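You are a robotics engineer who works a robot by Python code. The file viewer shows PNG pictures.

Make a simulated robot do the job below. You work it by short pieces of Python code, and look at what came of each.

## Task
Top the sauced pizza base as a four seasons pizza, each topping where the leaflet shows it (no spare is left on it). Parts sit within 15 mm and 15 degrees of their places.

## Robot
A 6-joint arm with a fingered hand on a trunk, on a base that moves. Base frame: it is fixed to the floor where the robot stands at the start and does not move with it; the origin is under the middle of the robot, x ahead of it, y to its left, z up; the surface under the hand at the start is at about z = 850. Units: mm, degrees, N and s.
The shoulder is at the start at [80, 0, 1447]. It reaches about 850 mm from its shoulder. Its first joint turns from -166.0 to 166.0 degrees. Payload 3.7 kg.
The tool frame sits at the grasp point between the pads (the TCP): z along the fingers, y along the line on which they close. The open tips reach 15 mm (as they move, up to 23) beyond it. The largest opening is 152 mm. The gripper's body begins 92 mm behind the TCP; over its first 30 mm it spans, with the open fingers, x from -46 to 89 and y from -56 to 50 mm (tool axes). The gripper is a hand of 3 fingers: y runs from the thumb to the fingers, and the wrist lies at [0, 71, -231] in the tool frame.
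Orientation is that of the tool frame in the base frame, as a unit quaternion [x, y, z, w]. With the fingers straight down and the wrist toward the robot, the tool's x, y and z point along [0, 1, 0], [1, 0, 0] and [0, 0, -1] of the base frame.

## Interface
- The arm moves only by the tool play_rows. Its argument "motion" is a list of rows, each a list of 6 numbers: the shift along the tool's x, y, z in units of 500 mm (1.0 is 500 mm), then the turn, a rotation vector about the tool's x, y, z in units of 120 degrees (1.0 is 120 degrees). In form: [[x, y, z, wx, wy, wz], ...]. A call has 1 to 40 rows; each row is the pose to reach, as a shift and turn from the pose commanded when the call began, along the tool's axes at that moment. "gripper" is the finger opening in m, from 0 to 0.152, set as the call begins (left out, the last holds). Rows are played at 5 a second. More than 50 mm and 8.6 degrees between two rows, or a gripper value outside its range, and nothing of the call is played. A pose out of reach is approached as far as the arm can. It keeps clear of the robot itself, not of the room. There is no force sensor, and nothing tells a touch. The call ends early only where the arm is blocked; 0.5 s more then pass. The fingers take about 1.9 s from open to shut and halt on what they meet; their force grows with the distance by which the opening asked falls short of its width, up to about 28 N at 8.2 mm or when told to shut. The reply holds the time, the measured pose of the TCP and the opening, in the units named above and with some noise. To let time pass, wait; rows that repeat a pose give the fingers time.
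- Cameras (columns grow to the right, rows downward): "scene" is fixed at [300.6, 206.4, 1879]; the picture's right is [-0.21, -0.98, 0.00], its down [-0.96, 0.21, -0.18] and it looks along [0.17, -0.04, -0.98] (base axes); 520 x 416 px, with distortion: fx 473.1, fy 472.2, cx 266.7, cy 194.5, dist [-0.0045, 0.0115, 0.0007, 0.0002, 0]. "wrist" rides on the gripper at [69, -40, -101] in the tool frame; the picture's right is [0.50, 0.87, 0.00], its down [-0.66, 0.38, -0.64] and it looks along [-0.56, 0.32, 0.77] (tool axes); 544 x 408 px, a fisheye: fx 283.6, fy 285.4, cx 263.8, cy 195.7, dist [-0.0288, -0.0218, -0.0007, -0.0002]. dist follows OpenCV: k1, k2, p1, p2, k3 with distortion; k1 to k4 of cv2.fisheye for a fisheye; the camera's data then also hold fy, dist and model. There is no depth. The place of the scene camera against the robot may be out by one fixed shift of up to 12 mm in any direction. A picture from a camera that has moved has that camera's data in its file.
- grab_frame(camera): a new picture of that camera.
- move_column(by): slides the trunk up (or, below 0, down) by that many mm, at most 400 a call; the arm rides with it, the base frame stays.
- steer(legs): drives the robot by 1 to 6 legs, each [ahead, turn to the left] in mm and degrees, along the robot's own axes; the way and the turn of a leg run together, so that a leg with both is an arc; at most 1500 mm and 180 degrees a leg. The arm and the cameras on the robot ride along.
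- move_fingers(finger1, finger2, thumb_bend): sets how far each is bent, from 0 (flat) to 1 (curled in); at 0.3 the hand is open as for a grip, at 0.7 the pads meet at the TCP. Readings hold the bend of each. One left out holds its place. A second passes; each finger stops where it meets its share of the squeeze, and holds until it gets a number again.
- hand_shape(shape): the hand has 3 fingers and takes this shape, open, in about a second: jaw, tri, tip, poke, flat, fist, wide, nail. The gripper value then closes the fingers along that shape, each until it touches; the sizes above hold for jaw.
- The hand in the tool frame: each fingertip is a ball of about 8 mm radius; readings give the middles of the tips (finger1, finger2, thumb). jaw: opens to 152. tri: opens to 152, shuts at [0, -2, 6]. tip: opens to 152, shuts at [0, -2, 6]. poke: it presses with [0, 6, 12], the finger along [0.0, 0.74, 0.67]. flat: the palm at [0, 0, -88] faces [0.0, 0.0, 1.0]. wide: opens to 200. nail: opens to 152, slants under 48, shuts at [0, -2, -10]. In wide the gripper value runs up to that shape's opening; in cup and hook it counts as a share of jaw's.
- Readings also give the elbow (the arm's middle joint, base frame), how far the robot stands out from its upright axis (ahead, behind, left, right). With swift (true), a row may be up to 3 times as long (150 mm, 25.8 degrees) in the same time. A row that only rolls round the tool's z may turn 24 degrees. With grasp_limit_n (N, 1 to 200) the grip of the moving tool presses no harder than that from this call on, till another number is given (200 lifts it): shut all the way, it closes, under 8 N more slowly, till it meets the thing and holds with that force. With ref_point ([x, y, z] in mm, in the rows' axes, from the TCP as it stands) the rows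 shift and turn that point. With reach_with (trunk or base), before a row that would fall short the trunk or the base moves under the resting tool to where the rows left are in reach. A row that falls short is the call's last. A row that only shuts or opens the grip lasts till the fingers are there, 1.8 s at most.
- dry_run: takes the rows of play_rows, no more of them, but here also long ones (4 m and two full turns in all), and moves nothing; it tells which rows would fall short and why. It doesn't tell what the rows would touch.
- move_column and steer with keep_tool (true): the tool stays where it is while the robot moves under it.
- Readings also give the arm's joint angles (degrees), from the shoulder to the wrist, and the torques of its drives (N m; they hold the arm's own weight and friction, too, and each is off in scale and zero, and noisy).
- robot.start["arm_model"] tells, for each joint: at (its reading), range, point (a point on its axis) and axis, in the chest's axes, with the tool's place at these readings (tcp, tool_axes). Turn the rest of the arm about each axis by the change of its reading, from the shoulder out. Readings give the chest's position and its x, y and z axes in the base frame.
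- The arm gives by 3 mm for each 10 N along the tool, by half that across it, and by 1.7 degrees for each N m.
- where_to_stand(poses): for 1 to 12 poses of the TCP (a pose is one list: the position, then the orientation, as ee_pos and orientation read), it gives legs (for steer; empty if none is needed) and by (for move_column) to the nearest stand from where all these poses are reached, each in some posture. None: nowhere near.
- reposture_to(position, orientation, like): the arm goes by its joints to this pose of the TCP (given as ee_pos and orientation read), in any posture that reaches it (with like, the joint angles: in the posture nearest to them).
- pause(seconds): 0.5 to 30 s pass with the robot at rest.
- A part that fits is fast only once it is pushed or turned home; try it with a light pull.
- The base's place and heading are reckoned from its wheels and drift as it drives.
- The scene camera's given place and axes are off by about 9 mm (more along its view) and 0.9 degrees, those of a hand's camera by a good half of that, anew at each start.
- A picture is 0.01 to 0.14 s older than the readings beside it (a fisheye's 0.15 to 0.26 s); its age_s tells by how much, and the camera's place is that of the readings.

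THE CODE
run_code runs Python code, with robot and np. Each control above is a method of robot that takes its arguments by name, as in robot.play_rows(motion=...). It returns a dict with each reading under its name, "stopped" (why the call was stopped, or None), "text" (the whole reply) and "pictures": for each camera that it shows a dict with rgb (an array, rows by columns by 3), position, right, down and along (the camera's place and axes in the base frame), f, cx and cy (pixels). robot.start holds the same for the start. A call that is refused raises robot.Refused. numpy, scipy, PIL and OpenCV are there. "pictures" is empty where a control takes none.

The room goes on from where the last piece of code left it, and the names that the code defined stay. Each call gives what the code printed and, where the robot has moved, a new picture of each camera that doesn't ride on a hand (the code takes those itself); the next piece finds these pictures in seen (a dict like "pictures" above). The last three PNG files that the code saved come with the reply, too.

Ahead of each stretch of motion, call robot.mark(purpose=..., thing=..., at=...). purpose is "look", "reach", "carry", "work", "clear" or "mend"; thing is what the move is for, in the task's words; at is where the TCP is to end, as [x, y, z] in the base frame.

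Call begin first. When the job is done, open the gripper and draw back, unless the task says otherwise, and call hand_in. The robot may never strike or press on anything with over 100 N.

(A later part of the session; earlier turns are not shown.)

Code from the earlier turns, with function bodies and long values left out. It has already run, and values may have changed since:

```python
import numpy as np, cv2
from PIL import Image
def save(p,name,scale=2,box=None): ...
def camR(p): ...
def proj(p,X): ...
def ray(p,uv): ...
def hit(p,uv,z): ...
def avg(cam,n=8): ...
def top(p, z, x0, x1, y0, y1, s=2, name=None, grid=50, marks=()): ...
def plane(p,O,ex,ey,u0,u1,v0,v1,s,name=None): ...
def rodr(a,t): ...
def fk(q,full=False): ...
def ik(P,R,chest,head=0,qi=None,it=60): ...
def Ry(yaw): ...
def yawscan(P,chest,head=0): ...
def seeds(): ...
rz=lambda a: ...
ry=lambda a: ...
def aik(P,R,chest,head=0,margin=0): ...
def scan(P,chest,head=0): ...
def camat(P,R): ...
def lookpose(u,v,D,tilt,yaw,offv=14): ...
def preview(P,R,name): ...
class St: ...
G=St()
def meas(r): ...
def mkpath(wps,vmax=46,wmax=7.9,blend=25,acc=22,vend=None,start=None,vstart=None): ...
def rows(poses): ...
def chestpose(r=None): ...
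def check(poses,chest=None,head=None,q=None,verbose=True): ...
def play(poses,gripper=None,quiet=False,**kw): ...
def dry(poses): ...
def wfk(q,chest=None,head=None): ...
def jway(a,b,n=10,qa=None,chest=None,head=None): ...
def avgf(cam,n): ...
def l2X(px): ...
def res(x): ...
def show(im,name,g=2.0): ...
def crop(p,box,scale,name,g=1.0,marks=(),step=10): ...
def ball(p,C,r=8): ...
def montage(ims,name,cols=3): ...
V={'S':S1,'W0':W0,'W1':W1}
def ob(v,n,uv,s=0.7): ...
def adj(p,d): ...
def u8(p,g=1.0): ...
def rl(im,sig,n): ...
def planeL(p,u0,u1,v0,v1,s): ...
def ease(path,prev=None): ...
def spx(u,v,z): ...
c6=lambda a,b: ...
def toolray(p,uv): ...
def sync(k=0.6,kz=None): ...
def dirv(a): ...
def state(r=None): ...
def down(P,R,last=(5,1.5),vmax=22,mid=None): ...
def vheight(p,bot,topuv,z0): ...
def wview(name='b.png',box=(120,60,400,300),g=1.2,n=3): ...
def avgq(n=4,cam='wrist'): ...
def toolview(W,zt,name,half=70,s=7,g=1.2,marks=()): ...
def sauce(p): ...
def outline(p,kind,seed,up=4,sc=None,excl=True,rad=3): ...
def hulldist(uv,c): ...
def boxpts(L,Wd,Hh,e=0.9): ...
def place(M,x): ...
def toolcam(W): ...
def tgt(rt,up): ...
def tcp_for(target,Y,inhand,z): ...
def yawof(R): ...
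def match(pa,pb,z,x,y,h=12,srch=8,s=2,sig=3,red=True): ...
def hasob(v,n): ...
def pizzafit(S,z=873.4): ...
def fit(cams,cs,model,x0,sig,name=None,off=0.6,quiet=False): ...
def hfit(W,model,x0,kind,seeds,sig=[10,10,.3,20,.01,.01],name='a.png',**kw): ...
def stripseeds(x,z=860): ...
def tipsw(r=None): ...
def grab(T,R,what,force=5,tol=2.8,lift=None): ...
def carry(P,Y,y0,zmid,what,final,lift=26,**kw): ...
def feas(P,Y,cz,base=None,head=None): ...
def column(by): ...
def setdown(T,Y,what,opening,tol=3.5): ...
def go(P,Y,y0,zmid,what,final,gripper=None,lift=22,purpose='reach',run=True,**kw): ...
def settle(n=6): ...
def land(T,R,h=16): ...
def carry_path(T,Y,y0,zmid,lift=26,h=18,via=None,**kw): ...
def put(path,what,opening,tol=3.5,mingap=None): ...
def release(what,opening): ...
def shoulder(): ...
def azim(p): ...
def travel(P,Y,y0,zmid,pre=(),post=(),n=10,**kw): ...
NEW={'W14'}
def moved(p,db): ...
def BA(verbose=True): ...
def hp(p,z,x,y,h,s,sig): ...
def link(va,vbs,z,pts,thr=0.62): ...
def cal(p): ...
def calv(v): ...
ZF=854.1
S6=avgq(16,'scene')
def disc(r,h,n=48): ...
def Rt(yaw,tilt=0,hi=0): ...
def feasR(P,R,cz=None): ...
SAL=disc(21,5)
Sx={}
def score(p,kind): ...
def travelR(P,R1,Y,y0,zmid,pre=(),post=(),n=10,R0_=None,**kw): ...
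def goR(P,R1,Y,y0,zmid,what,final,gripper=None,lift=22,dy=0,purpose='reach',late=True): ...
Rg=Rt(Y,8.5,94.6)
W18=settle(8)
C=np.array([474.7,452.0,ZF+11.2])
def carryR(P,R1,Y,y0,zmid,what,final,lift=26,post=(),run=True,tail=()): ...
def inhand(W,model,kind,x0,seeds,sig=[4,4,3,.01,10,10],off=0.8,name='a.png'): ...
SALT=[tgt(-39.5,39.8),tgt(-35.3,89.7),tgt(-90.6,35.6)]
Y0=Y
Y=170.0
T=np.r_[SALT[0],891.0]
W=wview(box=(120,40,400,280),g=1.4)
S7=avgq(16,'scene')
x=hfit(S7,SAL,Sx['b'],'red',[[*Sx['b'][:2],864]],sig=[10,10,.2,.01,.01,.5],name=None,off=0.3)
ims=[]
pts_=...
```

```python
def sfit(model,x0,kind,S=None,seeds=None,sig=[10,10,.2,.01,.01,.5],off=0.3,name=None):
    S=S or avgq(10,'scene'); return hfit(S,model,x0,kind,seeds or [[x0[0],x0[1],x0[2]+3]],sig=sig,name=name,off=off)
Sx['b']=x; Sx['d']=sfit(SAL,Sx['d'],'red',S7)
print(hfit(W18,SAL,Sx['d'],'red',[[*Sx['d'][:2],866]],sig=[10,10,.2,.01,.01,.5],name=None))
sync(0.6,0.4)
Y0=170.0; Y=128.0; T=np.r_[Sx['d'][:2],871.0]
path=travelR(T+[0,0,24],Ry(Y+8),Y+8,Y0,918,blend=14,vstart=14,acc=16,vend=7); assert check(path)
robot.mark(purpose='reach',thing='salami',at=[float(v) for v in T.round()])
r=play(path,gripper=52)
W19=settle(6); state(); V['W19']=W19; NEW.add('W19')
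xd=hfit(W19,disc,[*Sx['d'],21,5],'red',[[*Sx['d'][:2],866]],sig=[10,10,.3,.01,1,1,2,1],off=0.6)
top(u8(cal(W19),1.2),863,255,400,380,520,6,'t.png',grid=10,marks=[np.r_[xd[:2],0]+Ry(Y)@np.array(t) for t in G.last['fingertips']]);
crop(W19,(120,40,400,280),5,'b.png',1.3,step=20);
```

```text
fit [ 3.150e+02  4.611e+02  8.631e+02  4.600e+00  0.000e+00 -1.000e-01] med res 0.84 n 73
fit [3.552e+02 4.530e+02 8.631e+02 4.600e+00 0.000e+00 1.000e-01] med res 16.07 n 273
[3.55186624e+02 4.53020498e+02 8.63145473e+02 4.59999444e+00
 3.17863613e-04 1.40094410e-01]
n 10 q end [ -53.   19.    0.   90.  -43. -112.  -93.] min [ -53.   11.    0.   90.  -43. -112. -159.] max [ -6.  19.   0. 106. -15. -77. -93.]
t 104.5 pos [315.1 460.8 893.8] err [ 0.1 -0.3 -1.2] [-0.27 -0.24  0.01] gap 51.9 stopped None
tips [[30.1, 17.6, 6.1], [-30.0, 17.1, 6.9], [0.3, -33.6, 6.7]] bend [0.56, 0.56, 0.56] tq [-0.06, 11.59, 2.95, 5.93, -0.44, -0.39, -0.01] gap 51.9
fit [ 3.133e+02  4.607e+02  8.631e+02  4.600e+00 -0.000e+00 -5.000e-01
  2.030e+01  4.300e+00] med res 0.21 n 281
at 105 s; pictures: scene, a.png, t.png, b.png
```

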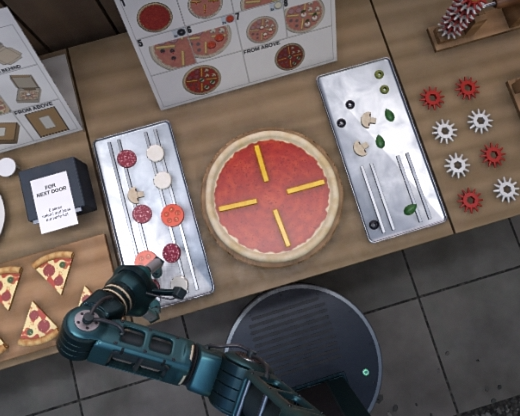

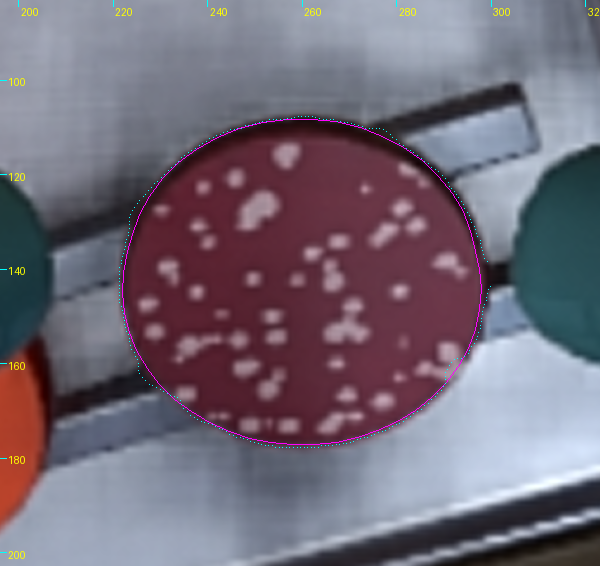

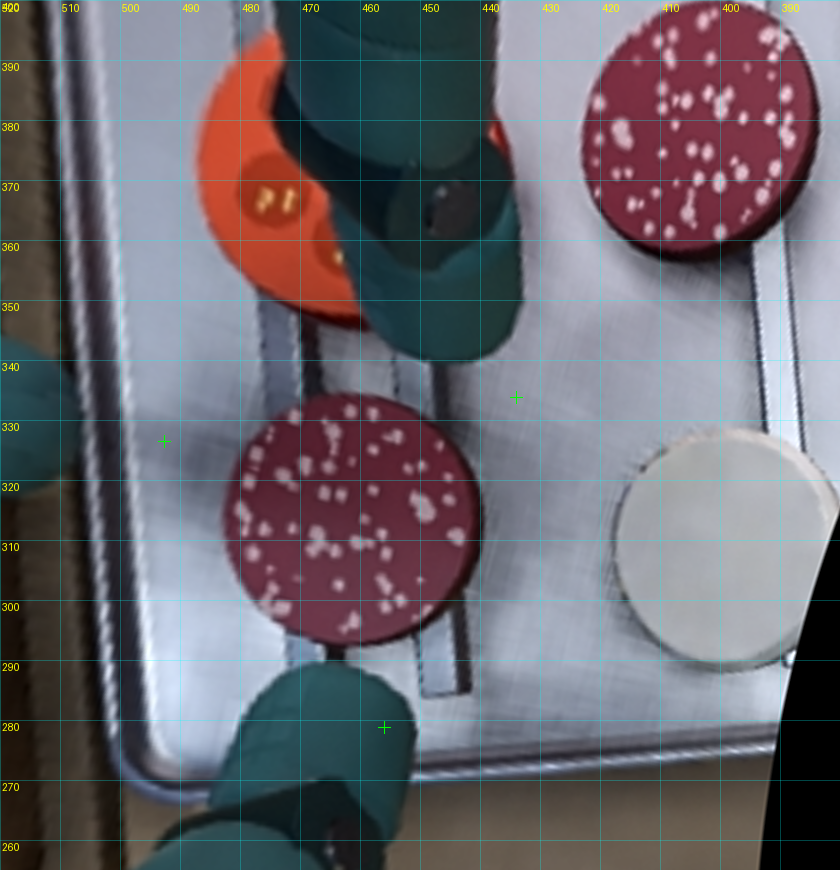

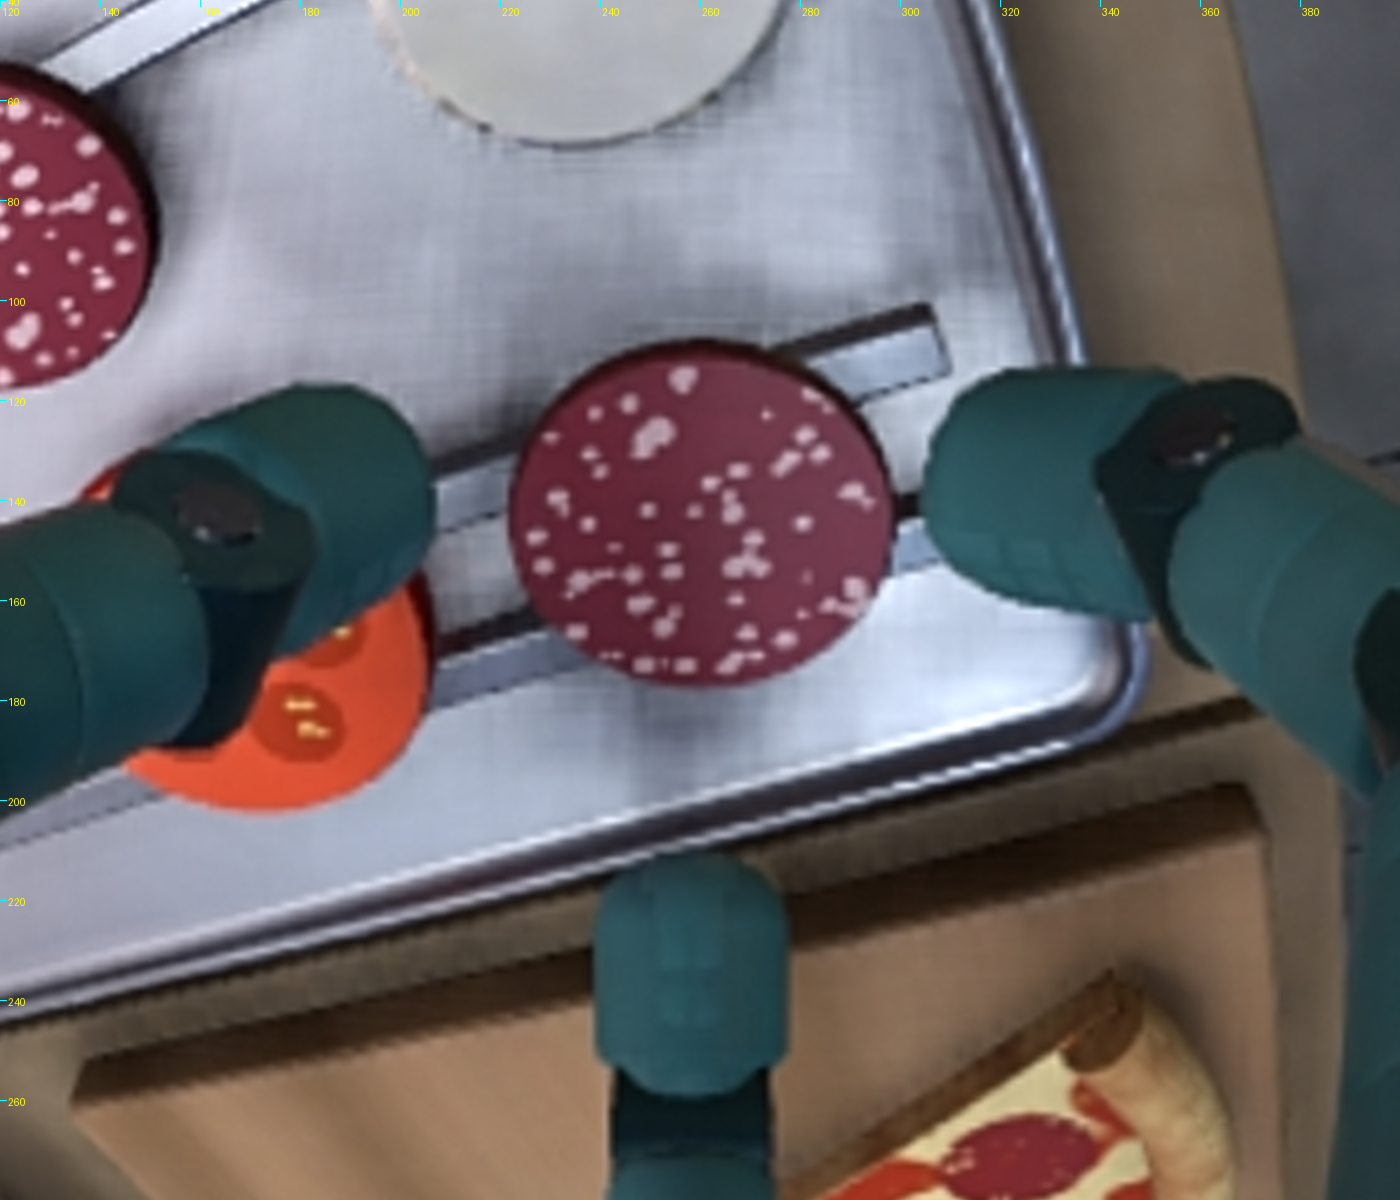

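```python
SAL=disc(20.3,4.2)
def grab(T,R,what,force=5,tol=2.8,dwell=2,go_down=True):
    robot.mark(purpose='reach',thing=what,at=[float(v) for v in np.round(T)])
    if go_down:
        path=down(T,R); assert check(path,verbose=False)
        r=play(path); state(); print('tips world',tipsw().round(1).tolist())
        if r['stopped'] or meas(r)[0][2]-T[2]>tol: print('HIGH - not shutting'); return False
    r=play([(G.P,G.R)]*(1+dwell),gripper=0,grasp_limit_n=force); state(); print('tips world',tipsw().round(1).tolist())
    return True
def easeoff(what,final,hs=(1.5,4,9,16)):
    robot.mark(purpose='carry',thing=what,at=[float(v) for v in np.round(final)])
    p0=G.P.copy(); r=play([(p0+[0,0,h],G.R) for h in hs]); state(); return r
sync(0.8,0.6)
Y=127.0; T=np.array([xd[0]+2,xd[1]-0.7,870.3])
ok=grab(T,Ry(Y),'salami',force=5); Wa=avgq(3)
if ok:
    r=easeoff('salami',np.r_[SALT[0],891]); Wb=avgq(3)
    montage([crop(w,(170,90,350,240),4.5,None,1.3,step=20) for w in (Wa,Wb)],'b.png',2)
    for w in (Wa,Wb): xh=inhand(w,SAL,'red',[0,0,-7,-60,0,0],[[0,0,-5]])
```

```text
t 106.2 pos [315.9 459.7 870.8] err [ 0.6 -0.3  0.5] [-0.25  0.04  0.09] gap 52.2 stopped None
tips [[29.3, 17.2, 6.0], [-30.0, 17.1, 6.9], [0.3, -33.6, 6.7]] bend [0.57, 0.56, 0.56] tq [0.33, 12.02, 3.0, 4.72, -0.55, -0.65, 0.05] gap 52.2
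tips world [[282.2, 455.7, 864.8], [329.5, 491.4, 863.8], [335.9, 432.7, 864.2]]
t 107.6 pos [315.6 460.  870.4] err [0.3 0.  0.1] [-0.15  0.07  0.09] gap 37.2 stopped None
tips [[25.3, 15.5, 5.5], [-22.2, 13.0, 5.7], [0.0, -26.0, 6.0]] bend [0.59, 0.61, 0.6] tq [0.06, 11.7, 2.73, 4.77, -0.76, -0.6, -0.08] gap 37.2
tips world [[286.1, 457.1, 864.9], [325.5, 483.7, 864.6], [331.3, 439.2, 864.4]]
t 108.7 pos [314.1 459.4 883.1] err [-1.2 -0.6 -3.2] [-0.11 -0.04  0.2 ] gap 37.8 stopped None
tips [[24.5, 13.7, 6.3], [-22.2, 13.0, 5.7], [0.0, -26.0, 6.0]] bend [0.59, 0.61, 0.6] tq [-0.25, 12.87, 3.01, 5.49, -0.48, -0.54, -0.07] gap 37.8
fit [  0.6   1.4  -6.3 -60.    0.   -1.6] med res 0.25 n 205
fit [ -4.4   6.6   7.7 -60.    0.9 -17.8] med res 4.52 n 367
at 109 s; pictures: scene, b.png, a.png
```

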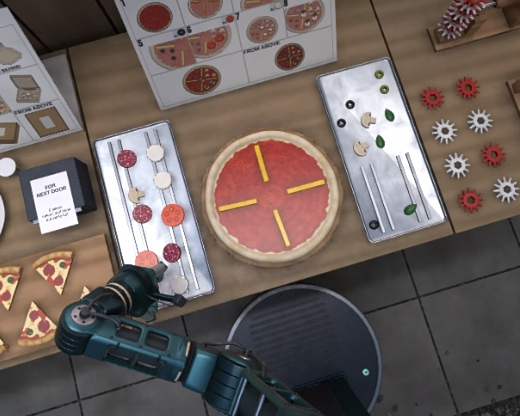

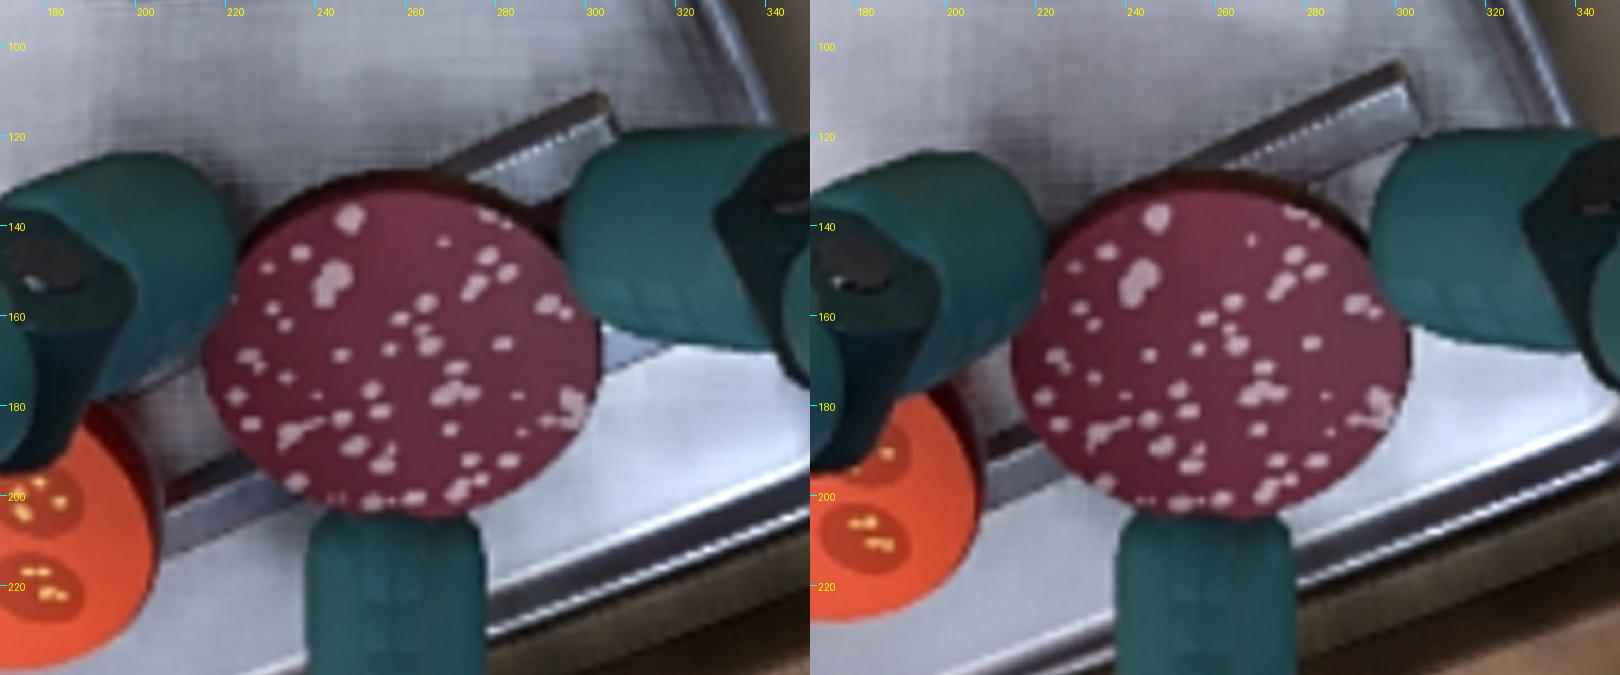

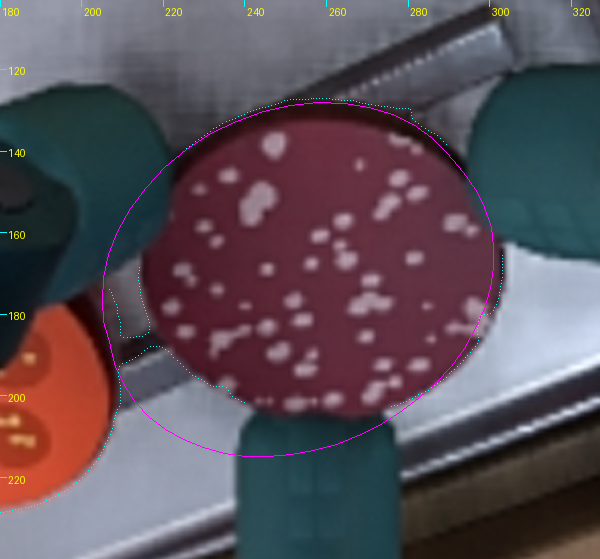

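```python
def deliver(T,Y,y0,zmid,what,opening,mingap,R1=None,h=18,rise=14,via=None,tol=3.5):
    T=np.array(T,float); R1=Ry(Y) if R1 is None else R1; pre=[(G.P+[0,0,rise],G.R.copy())]
    if via is None: path=travelR(T+[0,0,h+10],R1,Y,y0,zmid,pre=pre,post=[(T+[0,0,7],R1)],blend=14,vstart=12,acc=16,vend=9)
    else: path=mkpath(pre+via+[(T+[0,0,7],R1)],blend=14,vstart=12,acc=16,vend=9)
    return put(path+[(T+[0,0,2],R1),(T,R1)],what,opening,mingap=mingap,tol=tol)
Y0=Y; Y=170.0; T=tcp_for(SALT[0],Y,[0.3,1.0],890.2)
path=None
try: ok=deliver(T,Y,Y0+0,915,'salami',48,30)
except Exception as e: print('EXC',e)
W=avgq(4); crop(W,(120,40,400,280),5,'b.png',1.4,step=20);
```

```text
row 0 no ik [316. 458. 897.]
n 13 q end [  -4.   14.    0.   96.  -13.  -72. -161.] min [ -50.   12.    0.   92.  -43. -115. -162.] max [ -4.  19.   0. 105. -13. -72. -93.]
would fall short: row 1 (row 1: joint 5 at its end (1 is at the shoulder); short by 9.0 mm and 0.0 degrees; another posture of the arm reaches the last pose; with reach_with the robot looks for a place from which the rows are in reach)
fingertips at the last pose, as now bent (base frame): [[478.0, 190.0, 882.0], [487.0, 236.0, 882.0], [521.0, 208.0, 882.0]]
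EXC path
at 109 s; pictures: scene, b.png
```

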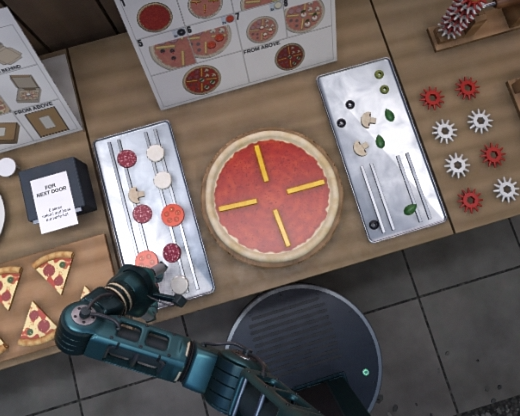

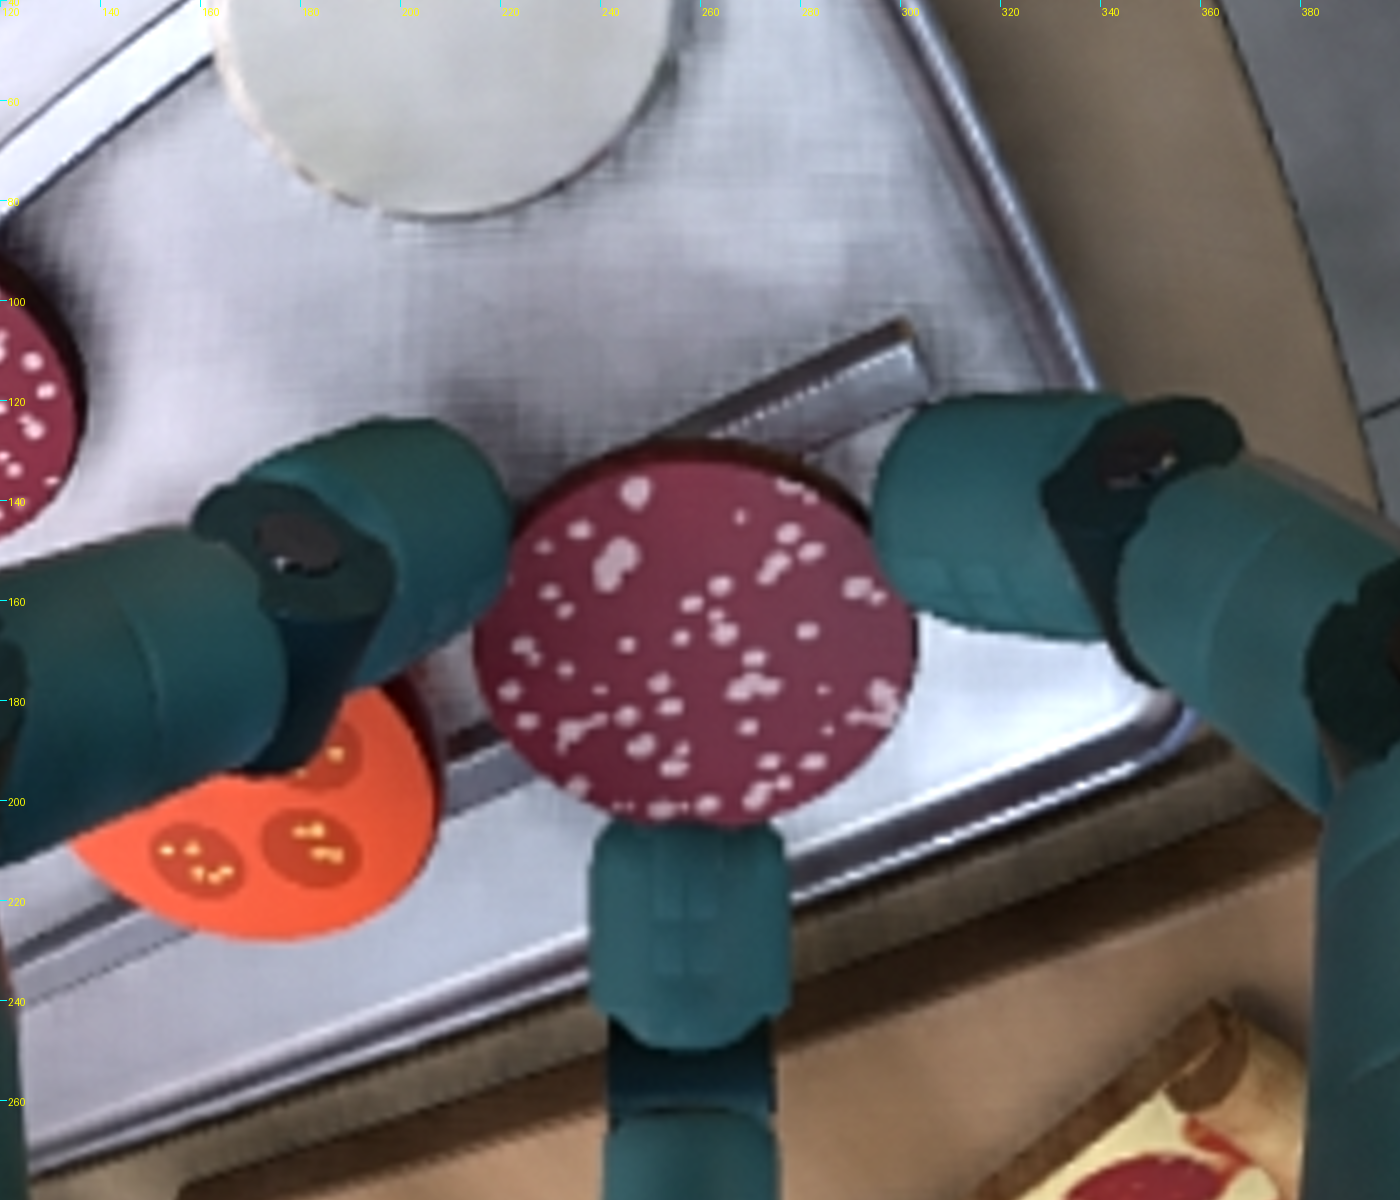

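```python
sync(1.0,1.0)
path=travelR(T+[0,0,26],Ry(Y),Y,Y0+7,915,pre=[(G.P+[0,0,14],rz(7)@G.R)],post=[(T+[0,0,10],Ry(Y))],blend=12,vstart=14,acc=16,vend=7); assert check(path)
robot.mark(purpose='carry',thing='salami',at=[float(v) for v in T.round()])
r=play(path); state(); assert r['finger_gap']>30
sync(0.8)
ok=setdown(T,Y,'salami',48); state()
W=avgq(4); crop(W,(120,40,400,280),5,'b.png',1.4,step=20);
```

```text
n 11 q end [  -4.   14.    0.   98.  -13.  -74. -162.] min [ -53.   11.    0.   87.  -43. -115. -162.] max [ -4.  20.   0. 106. -13. -74. -86.]
t 111.5 pos [496.2 212.4 902.5] err [2.4 0.3 2.3] [ 0.13 -0.34  0.27] gap 36.8 stopped None
tips [[24.5, 13.7, 6.3], [-23.4, 12.2, 5.6], [-0.2, -27.5, 6.7]] bend [0.59, 0.61, 0.61] tq [-0.81, 11.89, 2.78, 6.15, -0.23, 0.25, 0.04] gap 36.8
t 112.6 pos [494.  212.4 890.2] err [0.2 0.3 0. ] [ 0.05 -0.41  0.27] gap 37.3 stopped None
tips [[24.5, 13.7, 6.3], [-21.0, 13.4, 6.4], [-0.2, -27.5, 6.7]] bend [0.59, 0.61, 0.61] tq [-0.45, 11.33, 2.86, 5.7, -0.08, 0.08, 0.04] gap 37.3
t 113.7 pos [492.4 212.  889.7] err [-1.4 -0.1 -0.5] [0.01 0.16 0.18] gap 49.1 stopped None
tips [[30.2, 16.2, 5.9], [-26.4, 15.5, 5.8], [-0.4, -31.2, 5.8]] bend [0.57, 0.58, 0.58] tq [-0.27, 10.7, 3.17, 5.83, -0.12, 0.14, -0.04] gap 49.1
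at 114 s; pictures: scene, b.png
```

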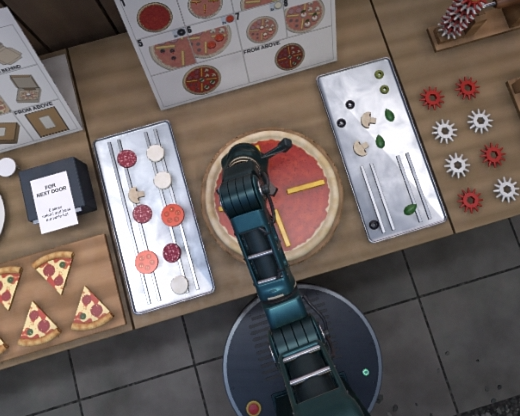

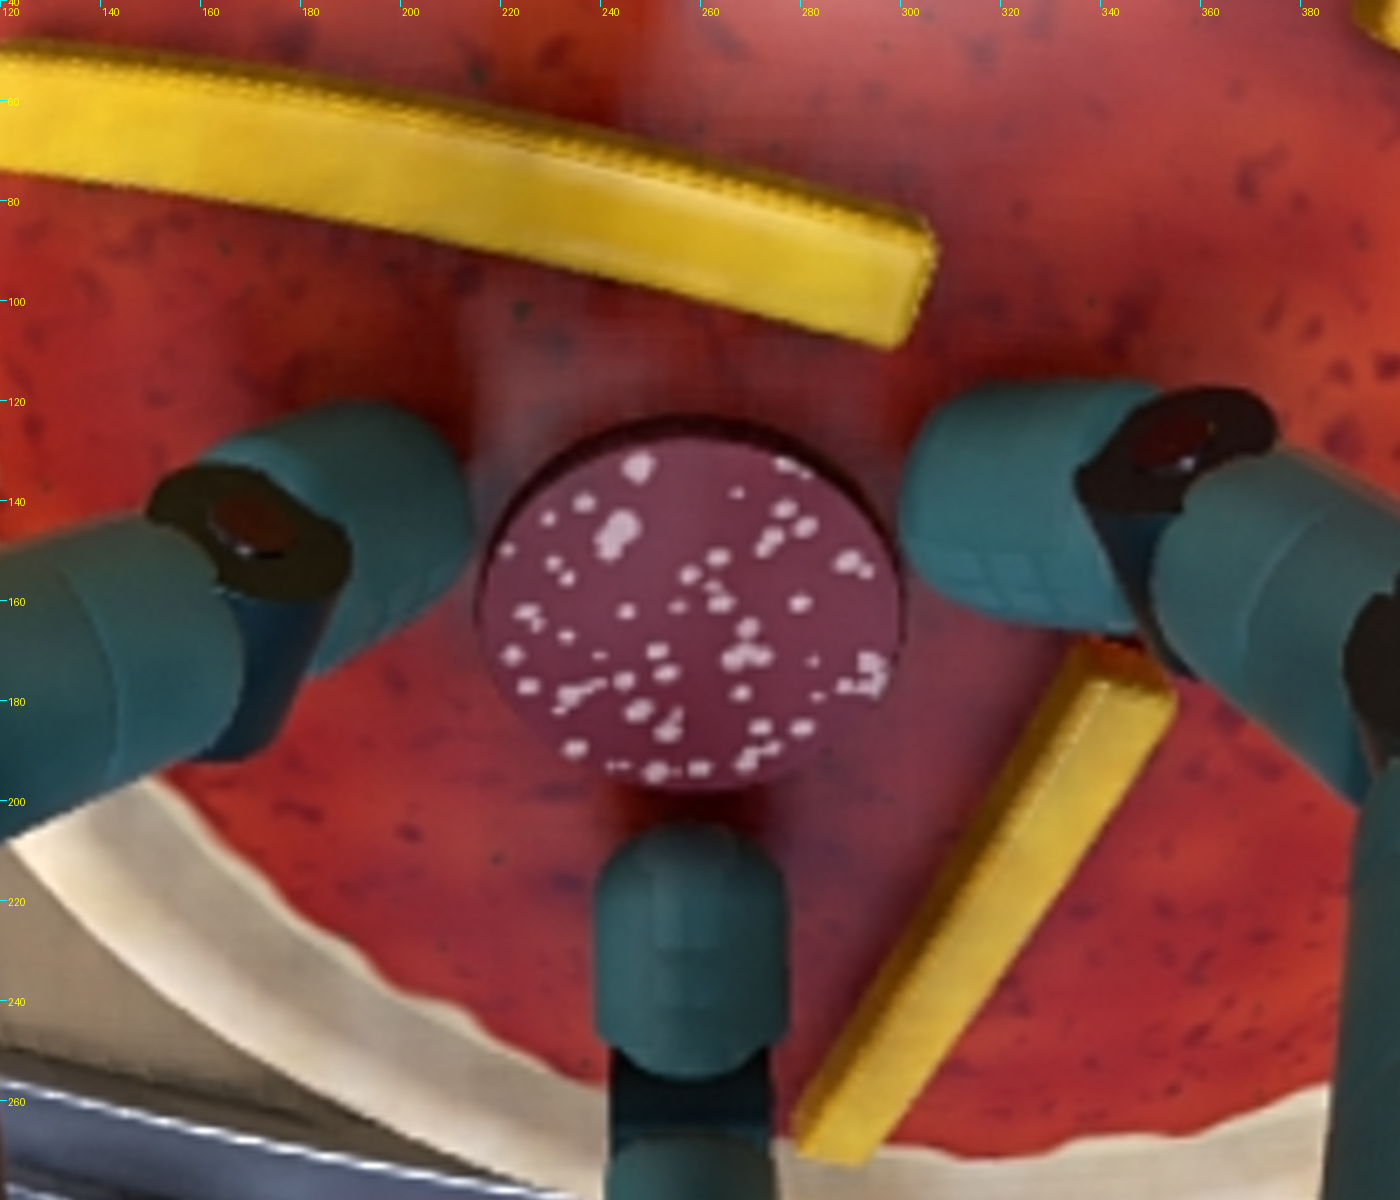

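```python
def reach(T,R1,Y,y0,zmid,what,gripper,lift=20,dy=0,h=26,via=None,run=True):
    T=np.array(T,float); pre=[(G.P+[0,0,lift+6],rz(dy)@G.R)]
    if via is None: path=travelR(T+[0,0,h+10],R1,Y,y0+dy,zmid,pre=pre,post=[(T+[0,0,8],R1)],blend=14,vstart=10,acc=16,vend=9)
    else: path=mkpath(pre+via+[(T+[0,0,8],R1)],blend=14,vstart=10,acc=16,vend=9)
    path+=[(T+[0,0,2.5],R1),(T,R1)]
    if not check(path): dry(path); raise Exception('path')
    if not run: return path
    robot.mark(purpose='reach',thing=what,at=[float(v) for v in np.round(T)])
    while len(path)>40: play(path[:30],gripper=gripper); path=path[30:]
    r=play(path,gripper=gripper); state(); print('tips world',tipsw().round(1).tolist()); return r
sync(0.5,0.3)
Sx['b'][2]=ZF+6.6; Sx['b']=sfit(SAL,Sx['b'],'red')
Y0=Y; Y=147.0; Rg=Rt(Y,8.0,94.6); C=np.array([Sx['b'][0]-0.5,Sx['b'][1]-0.5,ZF+11.5]); T=C-Rg@[0,0,6]
r=reach(T,Rg,Y,Y0,918,'salami',52)
W=wview(box=(120,40,400,280))
```

```text
fit [477.2 452.3 860.7   4.6   0.   12.8] med res 0.35 n 72
n 12 q end [ -33.   31.    0.   66.  -32.  -80. -105.] min [ -33.   14.    0.   66.  -32.  -86. -162.] max [  -4.   31.    0.  100.  -13.  -74. -105.]
t 116.4 pos [477.7 453.2 872.1] err [0.9 2.2 0.6] [-0.15  0.09 -0.11] gap 52.4 stopped None
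tips [[30.2, 16.2, 5.9], [-29.4, 17.0, 6.2], [-0.2, -33.7, 6.8]] bend [0.56, 0.57, 0.56] tq [0.36, 13.66, 3.05, 5.3, -0.3, -0.35, -0.03] gap 52.4
tips world [[447.5, 437.7, 864.4], [479.5, 487.6, 870.6], [505.9, 436.1, 862.5]]
at 116 s; pictures: scene, b.png
```

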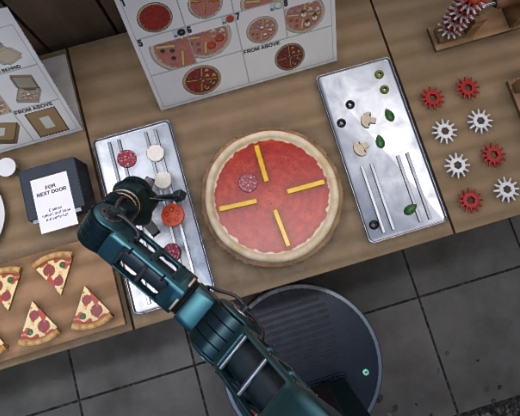

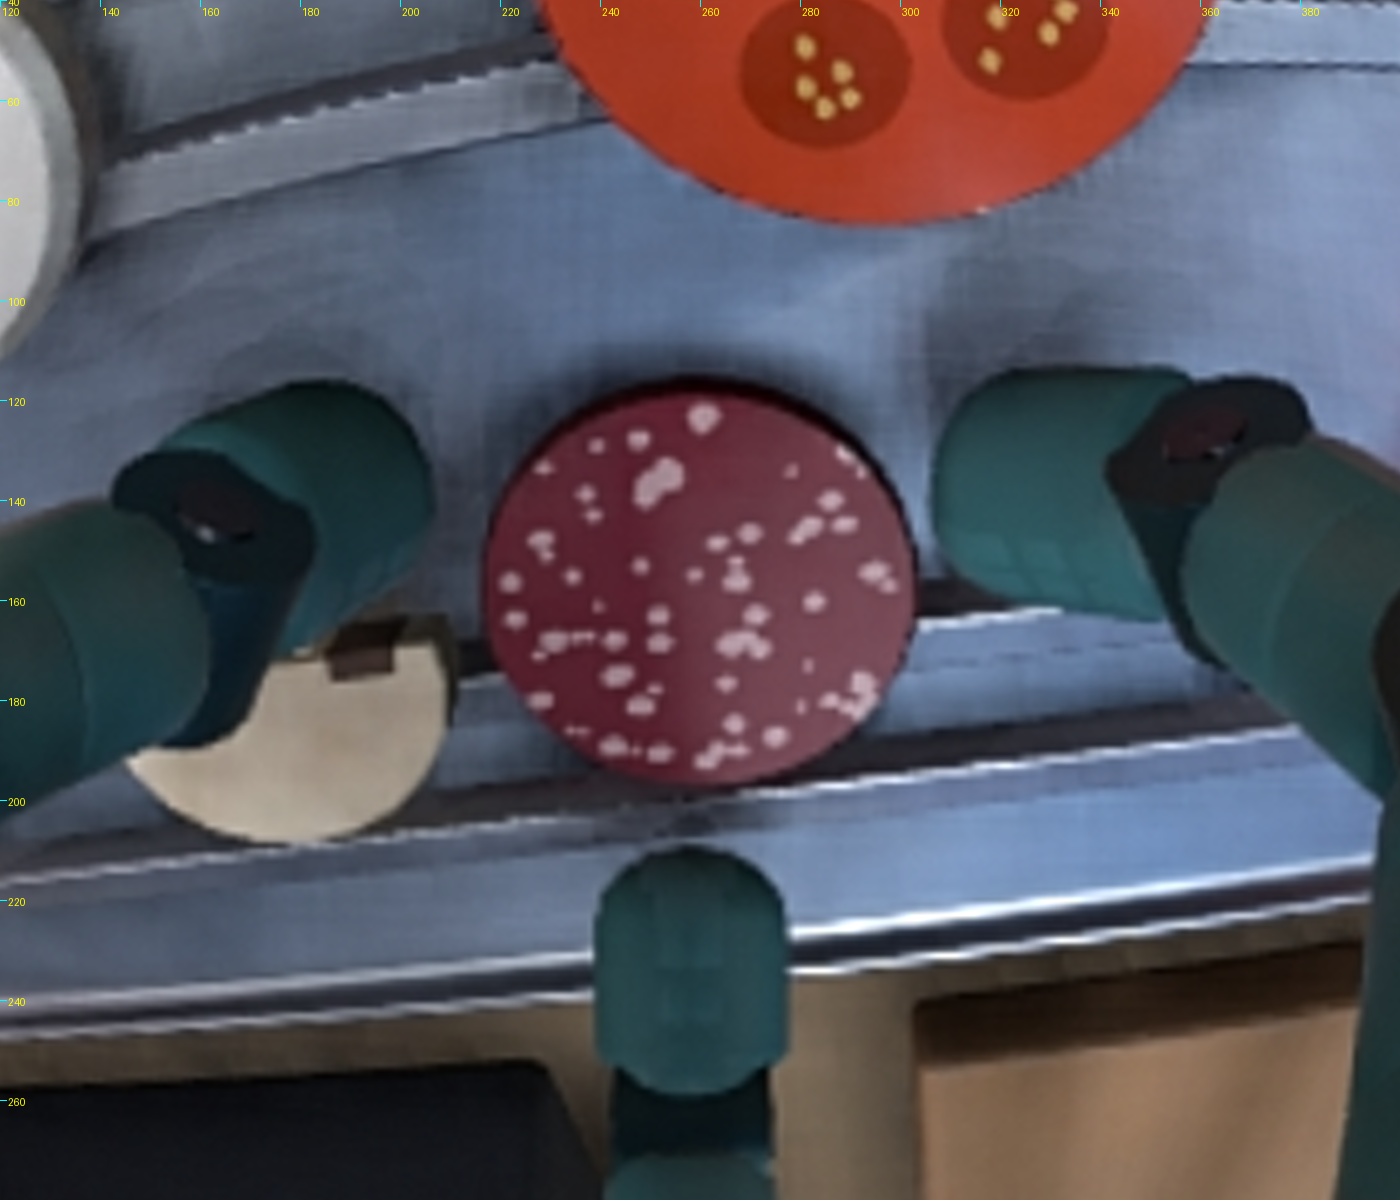

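```python
G_T=G.P+[0,0,-1.0]
r=play([(G_T,G.R)]*4,gripper=0,grasp_limit_n=6); state(); print(tipsw().round(1).tolist()); Wa=avgq(3)
r=easeoff('salami',np.r_[SALT[1],890],hs=(1.2,3,7,14)); Wb=avgq(3)
montage([crop(w,(170,90,350,240),4.5,None,1.3,step=20) for w in (Wa,Wb)],'b.png',2)
for w in (Wa,Wb): xh=inhand(w,SAL,'red',[0,0,-9,-60,0,0],[[0,0,-7]])
```

```text
t 117.7 pos [479.  453.2 873.2] err [2.2 2.2 2.7] [ 0.27 -0.22  0.12] gap 40.3 stopped None
tips [[27.1, 15.2, 6.8], [-22.7, 13.8, 5.9], [-0.2, -27.4, 6.6]] bend [0.58, 0.61, 0.6] tq [0.82, 12.68, 3.23, 3.78, -0.51, -0.5, -0.17] gap 40.3
[[451.5, 439.8, 864.6], [479.7, 480.3, 871.2], [502.1, 439.6, 864.4]]
t 119.0 pos [477.2 451.  882.7] err [ 0.4  0.  -1.8] [-0.09 -0.03  0.14] gap 34.3 stopped None
tips [[21.7, 13.3, 4.8], [-14.7, 8.6, 4.6], [0.0, -22.6, 5.0]] bend [0.62, 0.66, 0.61] tq [-0.45, 15.77, 2.9, 5.58, -0.3, -0.14, 0.04] gap 34.3
fit [  0.1   2.4  -9.7 -60.   -7.3  -2. ] med res 0.3 n 184
fit [ -4.5   7.4 -10.9 -60.  -15.2   1.2] med res 0.23 n 152
at 119 s; pictures: scene, b.png, a.png
```

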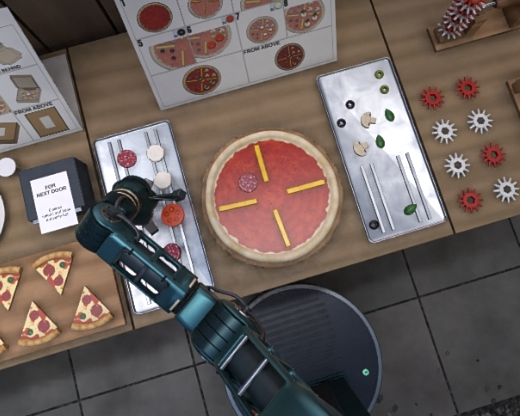

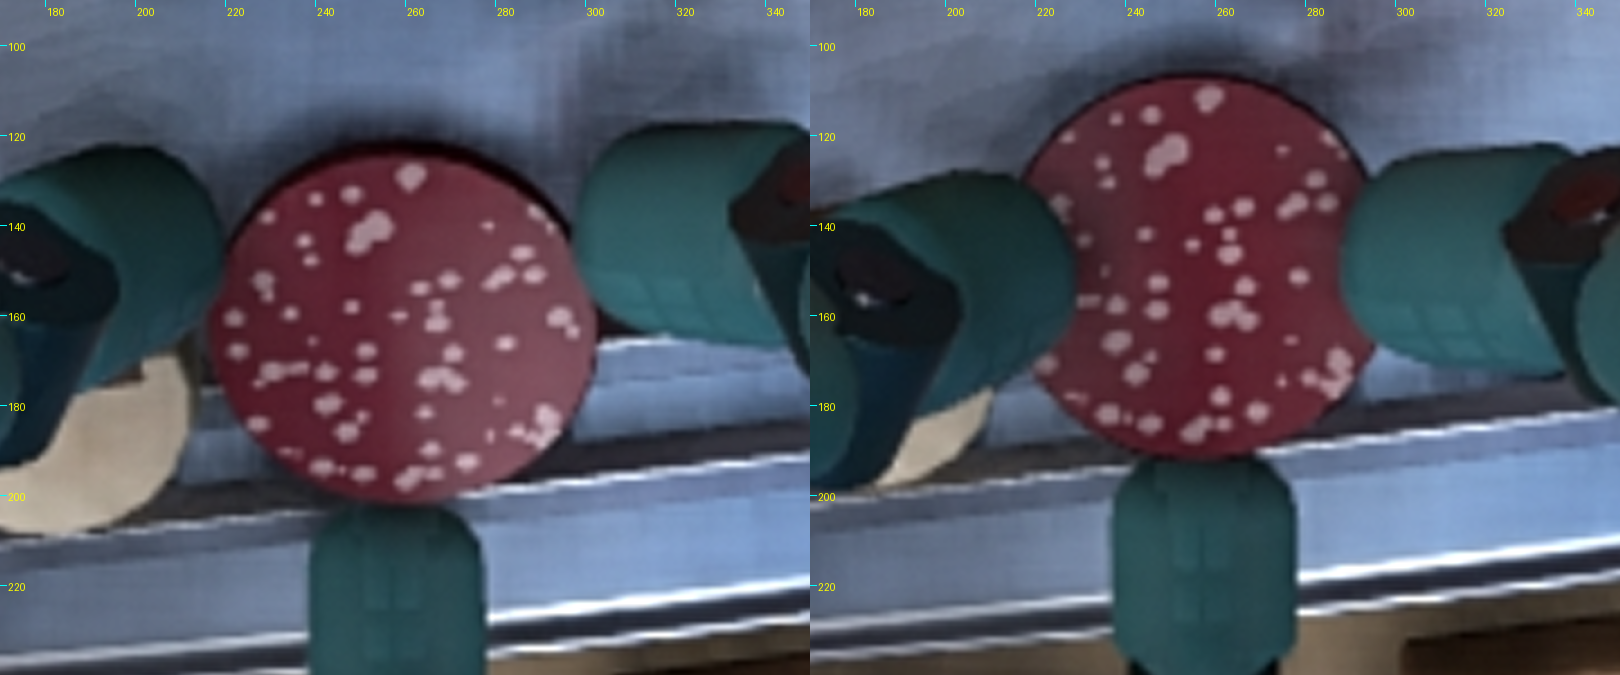

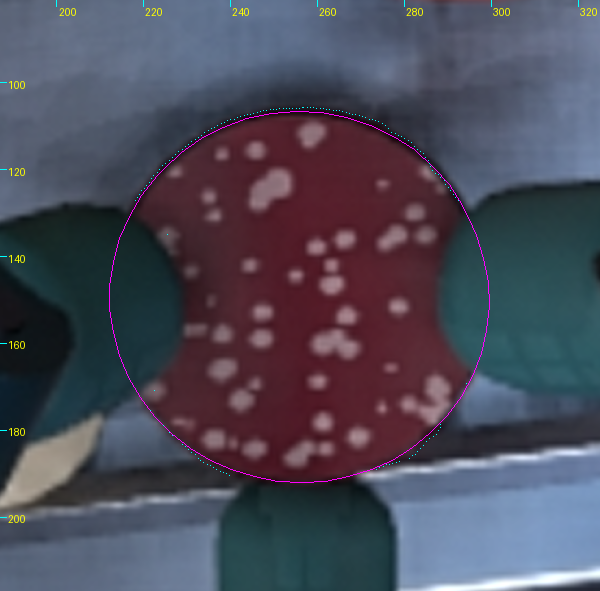

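```python
Wc=settle(4); state(); print(G.last['ee_pos'])
montage([crop(w,(170,80,350,230),4.5,None,1.3,step=20) for w in (Wb,Wc)],'b.png',2)
xh=inhand(Wc,SAL,'red',[-4.5,7,-11,-60,-15,0],[[-4,7,-9]],sig=[8,8,10,.01,20,20])
```

```text
tips [[21.7, 13.3, 4.8], [-14.7, 8.6, 4.6], [0.0, -22.6, 5.0]] bend [0.62, 0.66, 0.61] tq [0.35, 15.76, 3.04, 5.54, -0.32, -0.15, 0.04] gap 34.6
[477.3, 451.2, 882.8]
fit [ -4.7   7.3 -13.  -60.  -26.8   6.3] med res 0.18 n 151
at 119 s; pictures: scene, b.png, a.png
```

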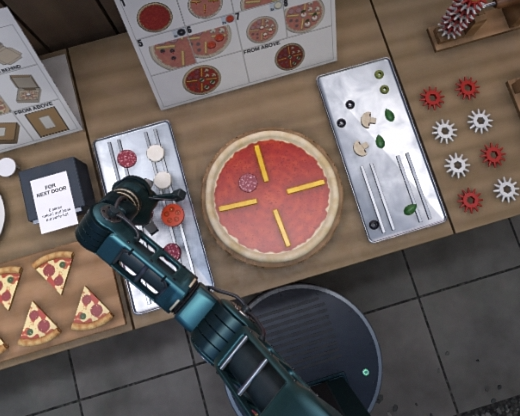

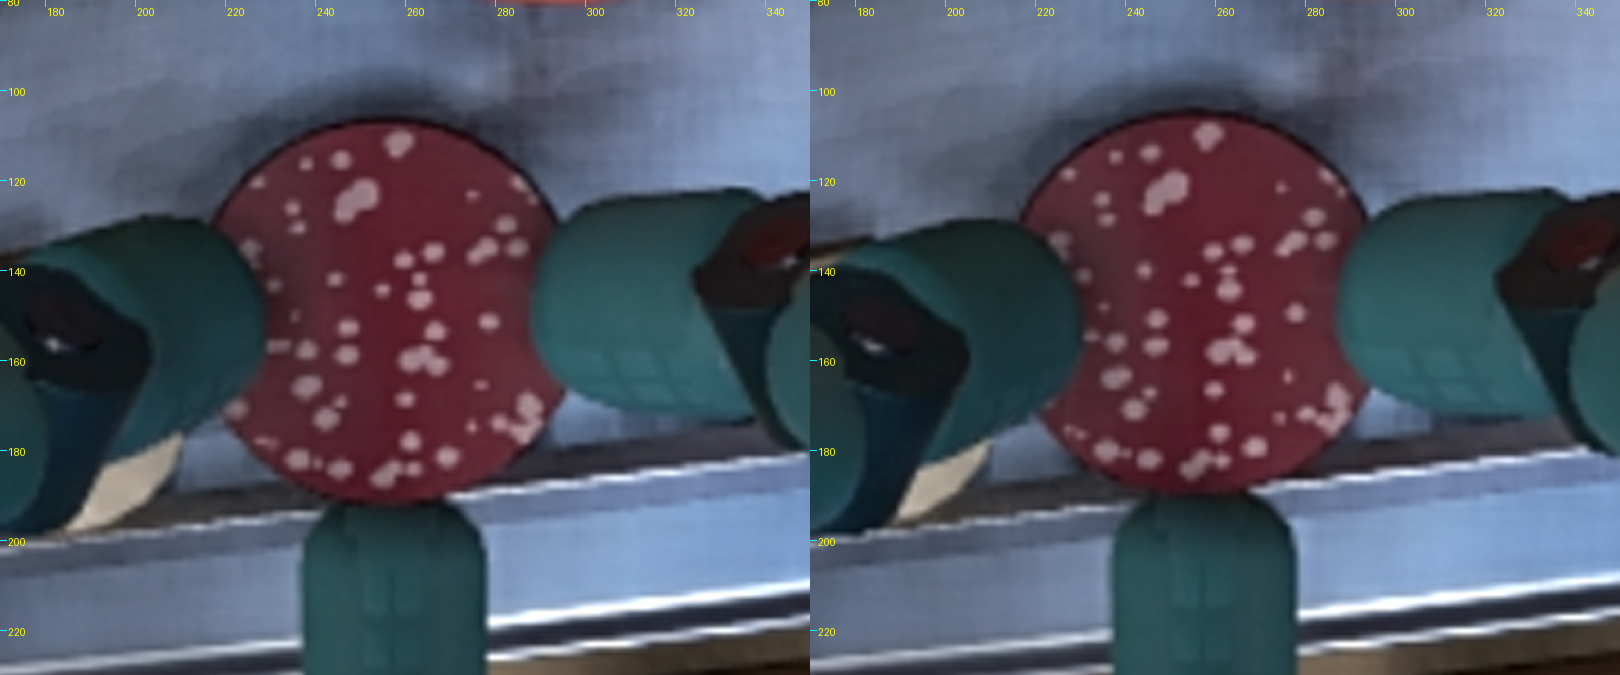

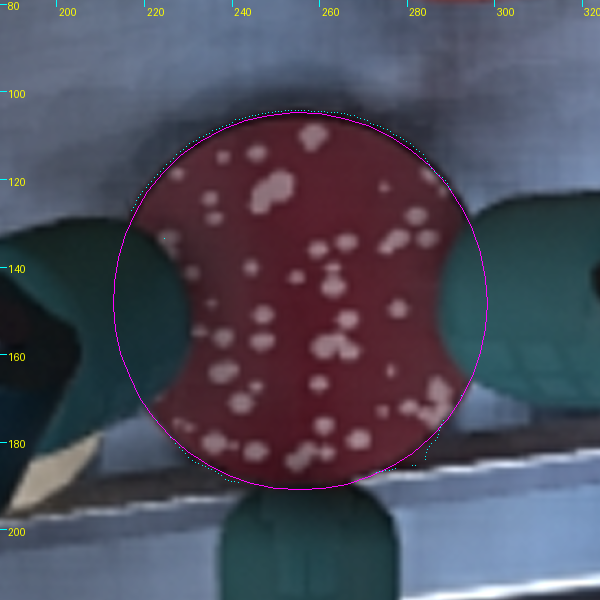

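```python
T=G.P+[-12,24,-1.5]
robot.mark(purpose='mend',thing='salami',at=[float(v) for v in T.round()])
path=mkpath([(T,G.R)],vmax=8,acc=4,vstart=4,vend=4); assert check(path)
r=play(path); state(); Wa=avgq(3)
r=play([(G.P,G.R)],gripper=54); state()
Wb=settle(5)
montage([crop(w,(150,70,370,240),4,None,1.3,step=20) for w in (Wa,Wb)],'b.png',2)
xb=hfit(Wb,SAL,[465,470,ZF+8.6,4.6,0,0],'red',[[465,468,864]],sig=[10,10,2,.01,2,10])
top(u8(cal(Wb),1.2),863,400,540,400,530,6,'t.png',grid=10,marks=tipsw());
```

```text
n 5 q end [ -36.   32.    0.   66.  -32.  -83. -103.] min [ -36.   31.    0.   66.  -32.  -83. -106.] max [ -34.   32.    0.   69.  -32.  -83. -103.]
t 120.9 pos [467.  476.7 882.7] err [ 2.2  1.7 -0.3] [-0.29 -0.12 -0.12] gap 11.1 stopped None
tips [[15.2, 9.0, 6.0], [-8.0, 4.2, 6.7], [-0.3, -14.4, 5.8]] bend [0.65, 0.69, 0.66] tq [-0.92, 14.15, 3.14, 5.8, -0.18, -0.33, -0.04] gap 11.1
t 123.0 pos [465.8 474.9 882.1] err [ 1.  -0.1 -0.9] [-0.25  0.04 -0.11] gap 54.6 stopped None
tips [[30.1, 17.4, 6.1], [-30.5, 18.4, 6.6], [0.2, -37.7, 6.0]] bend [0.56, 0.56, 0.55] tq [-0.42, 15.68, 3.52, 5.79, -0.32, -0.23, -0.07] gap 54.6
Traceback (most recent call last):
  File "code81", line 9, in <module>
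    xb=hfit(Wb,SAL,[465,470,ZF+8.6,4.6,0,0],'red',[[465,468,864]],sig=[10,10,2,.01,2,10])
  File "code39", line 3, in hfit
    p=cal(W); return fit([p],[outline(W,kind,proj(p,np.array(seeds,float)))],model,x0,sig,name,**kw)
                              ~~~~~~~^^^^^^^^^^^^^^^^^^^^^^^^^^^^^^^^^^^^^^
  File "code31", line 19, in outline
    c=np.concatenate(out)
ValueError: need at least one array to concatenate
at 124 s; pictures: scene, b.png
```

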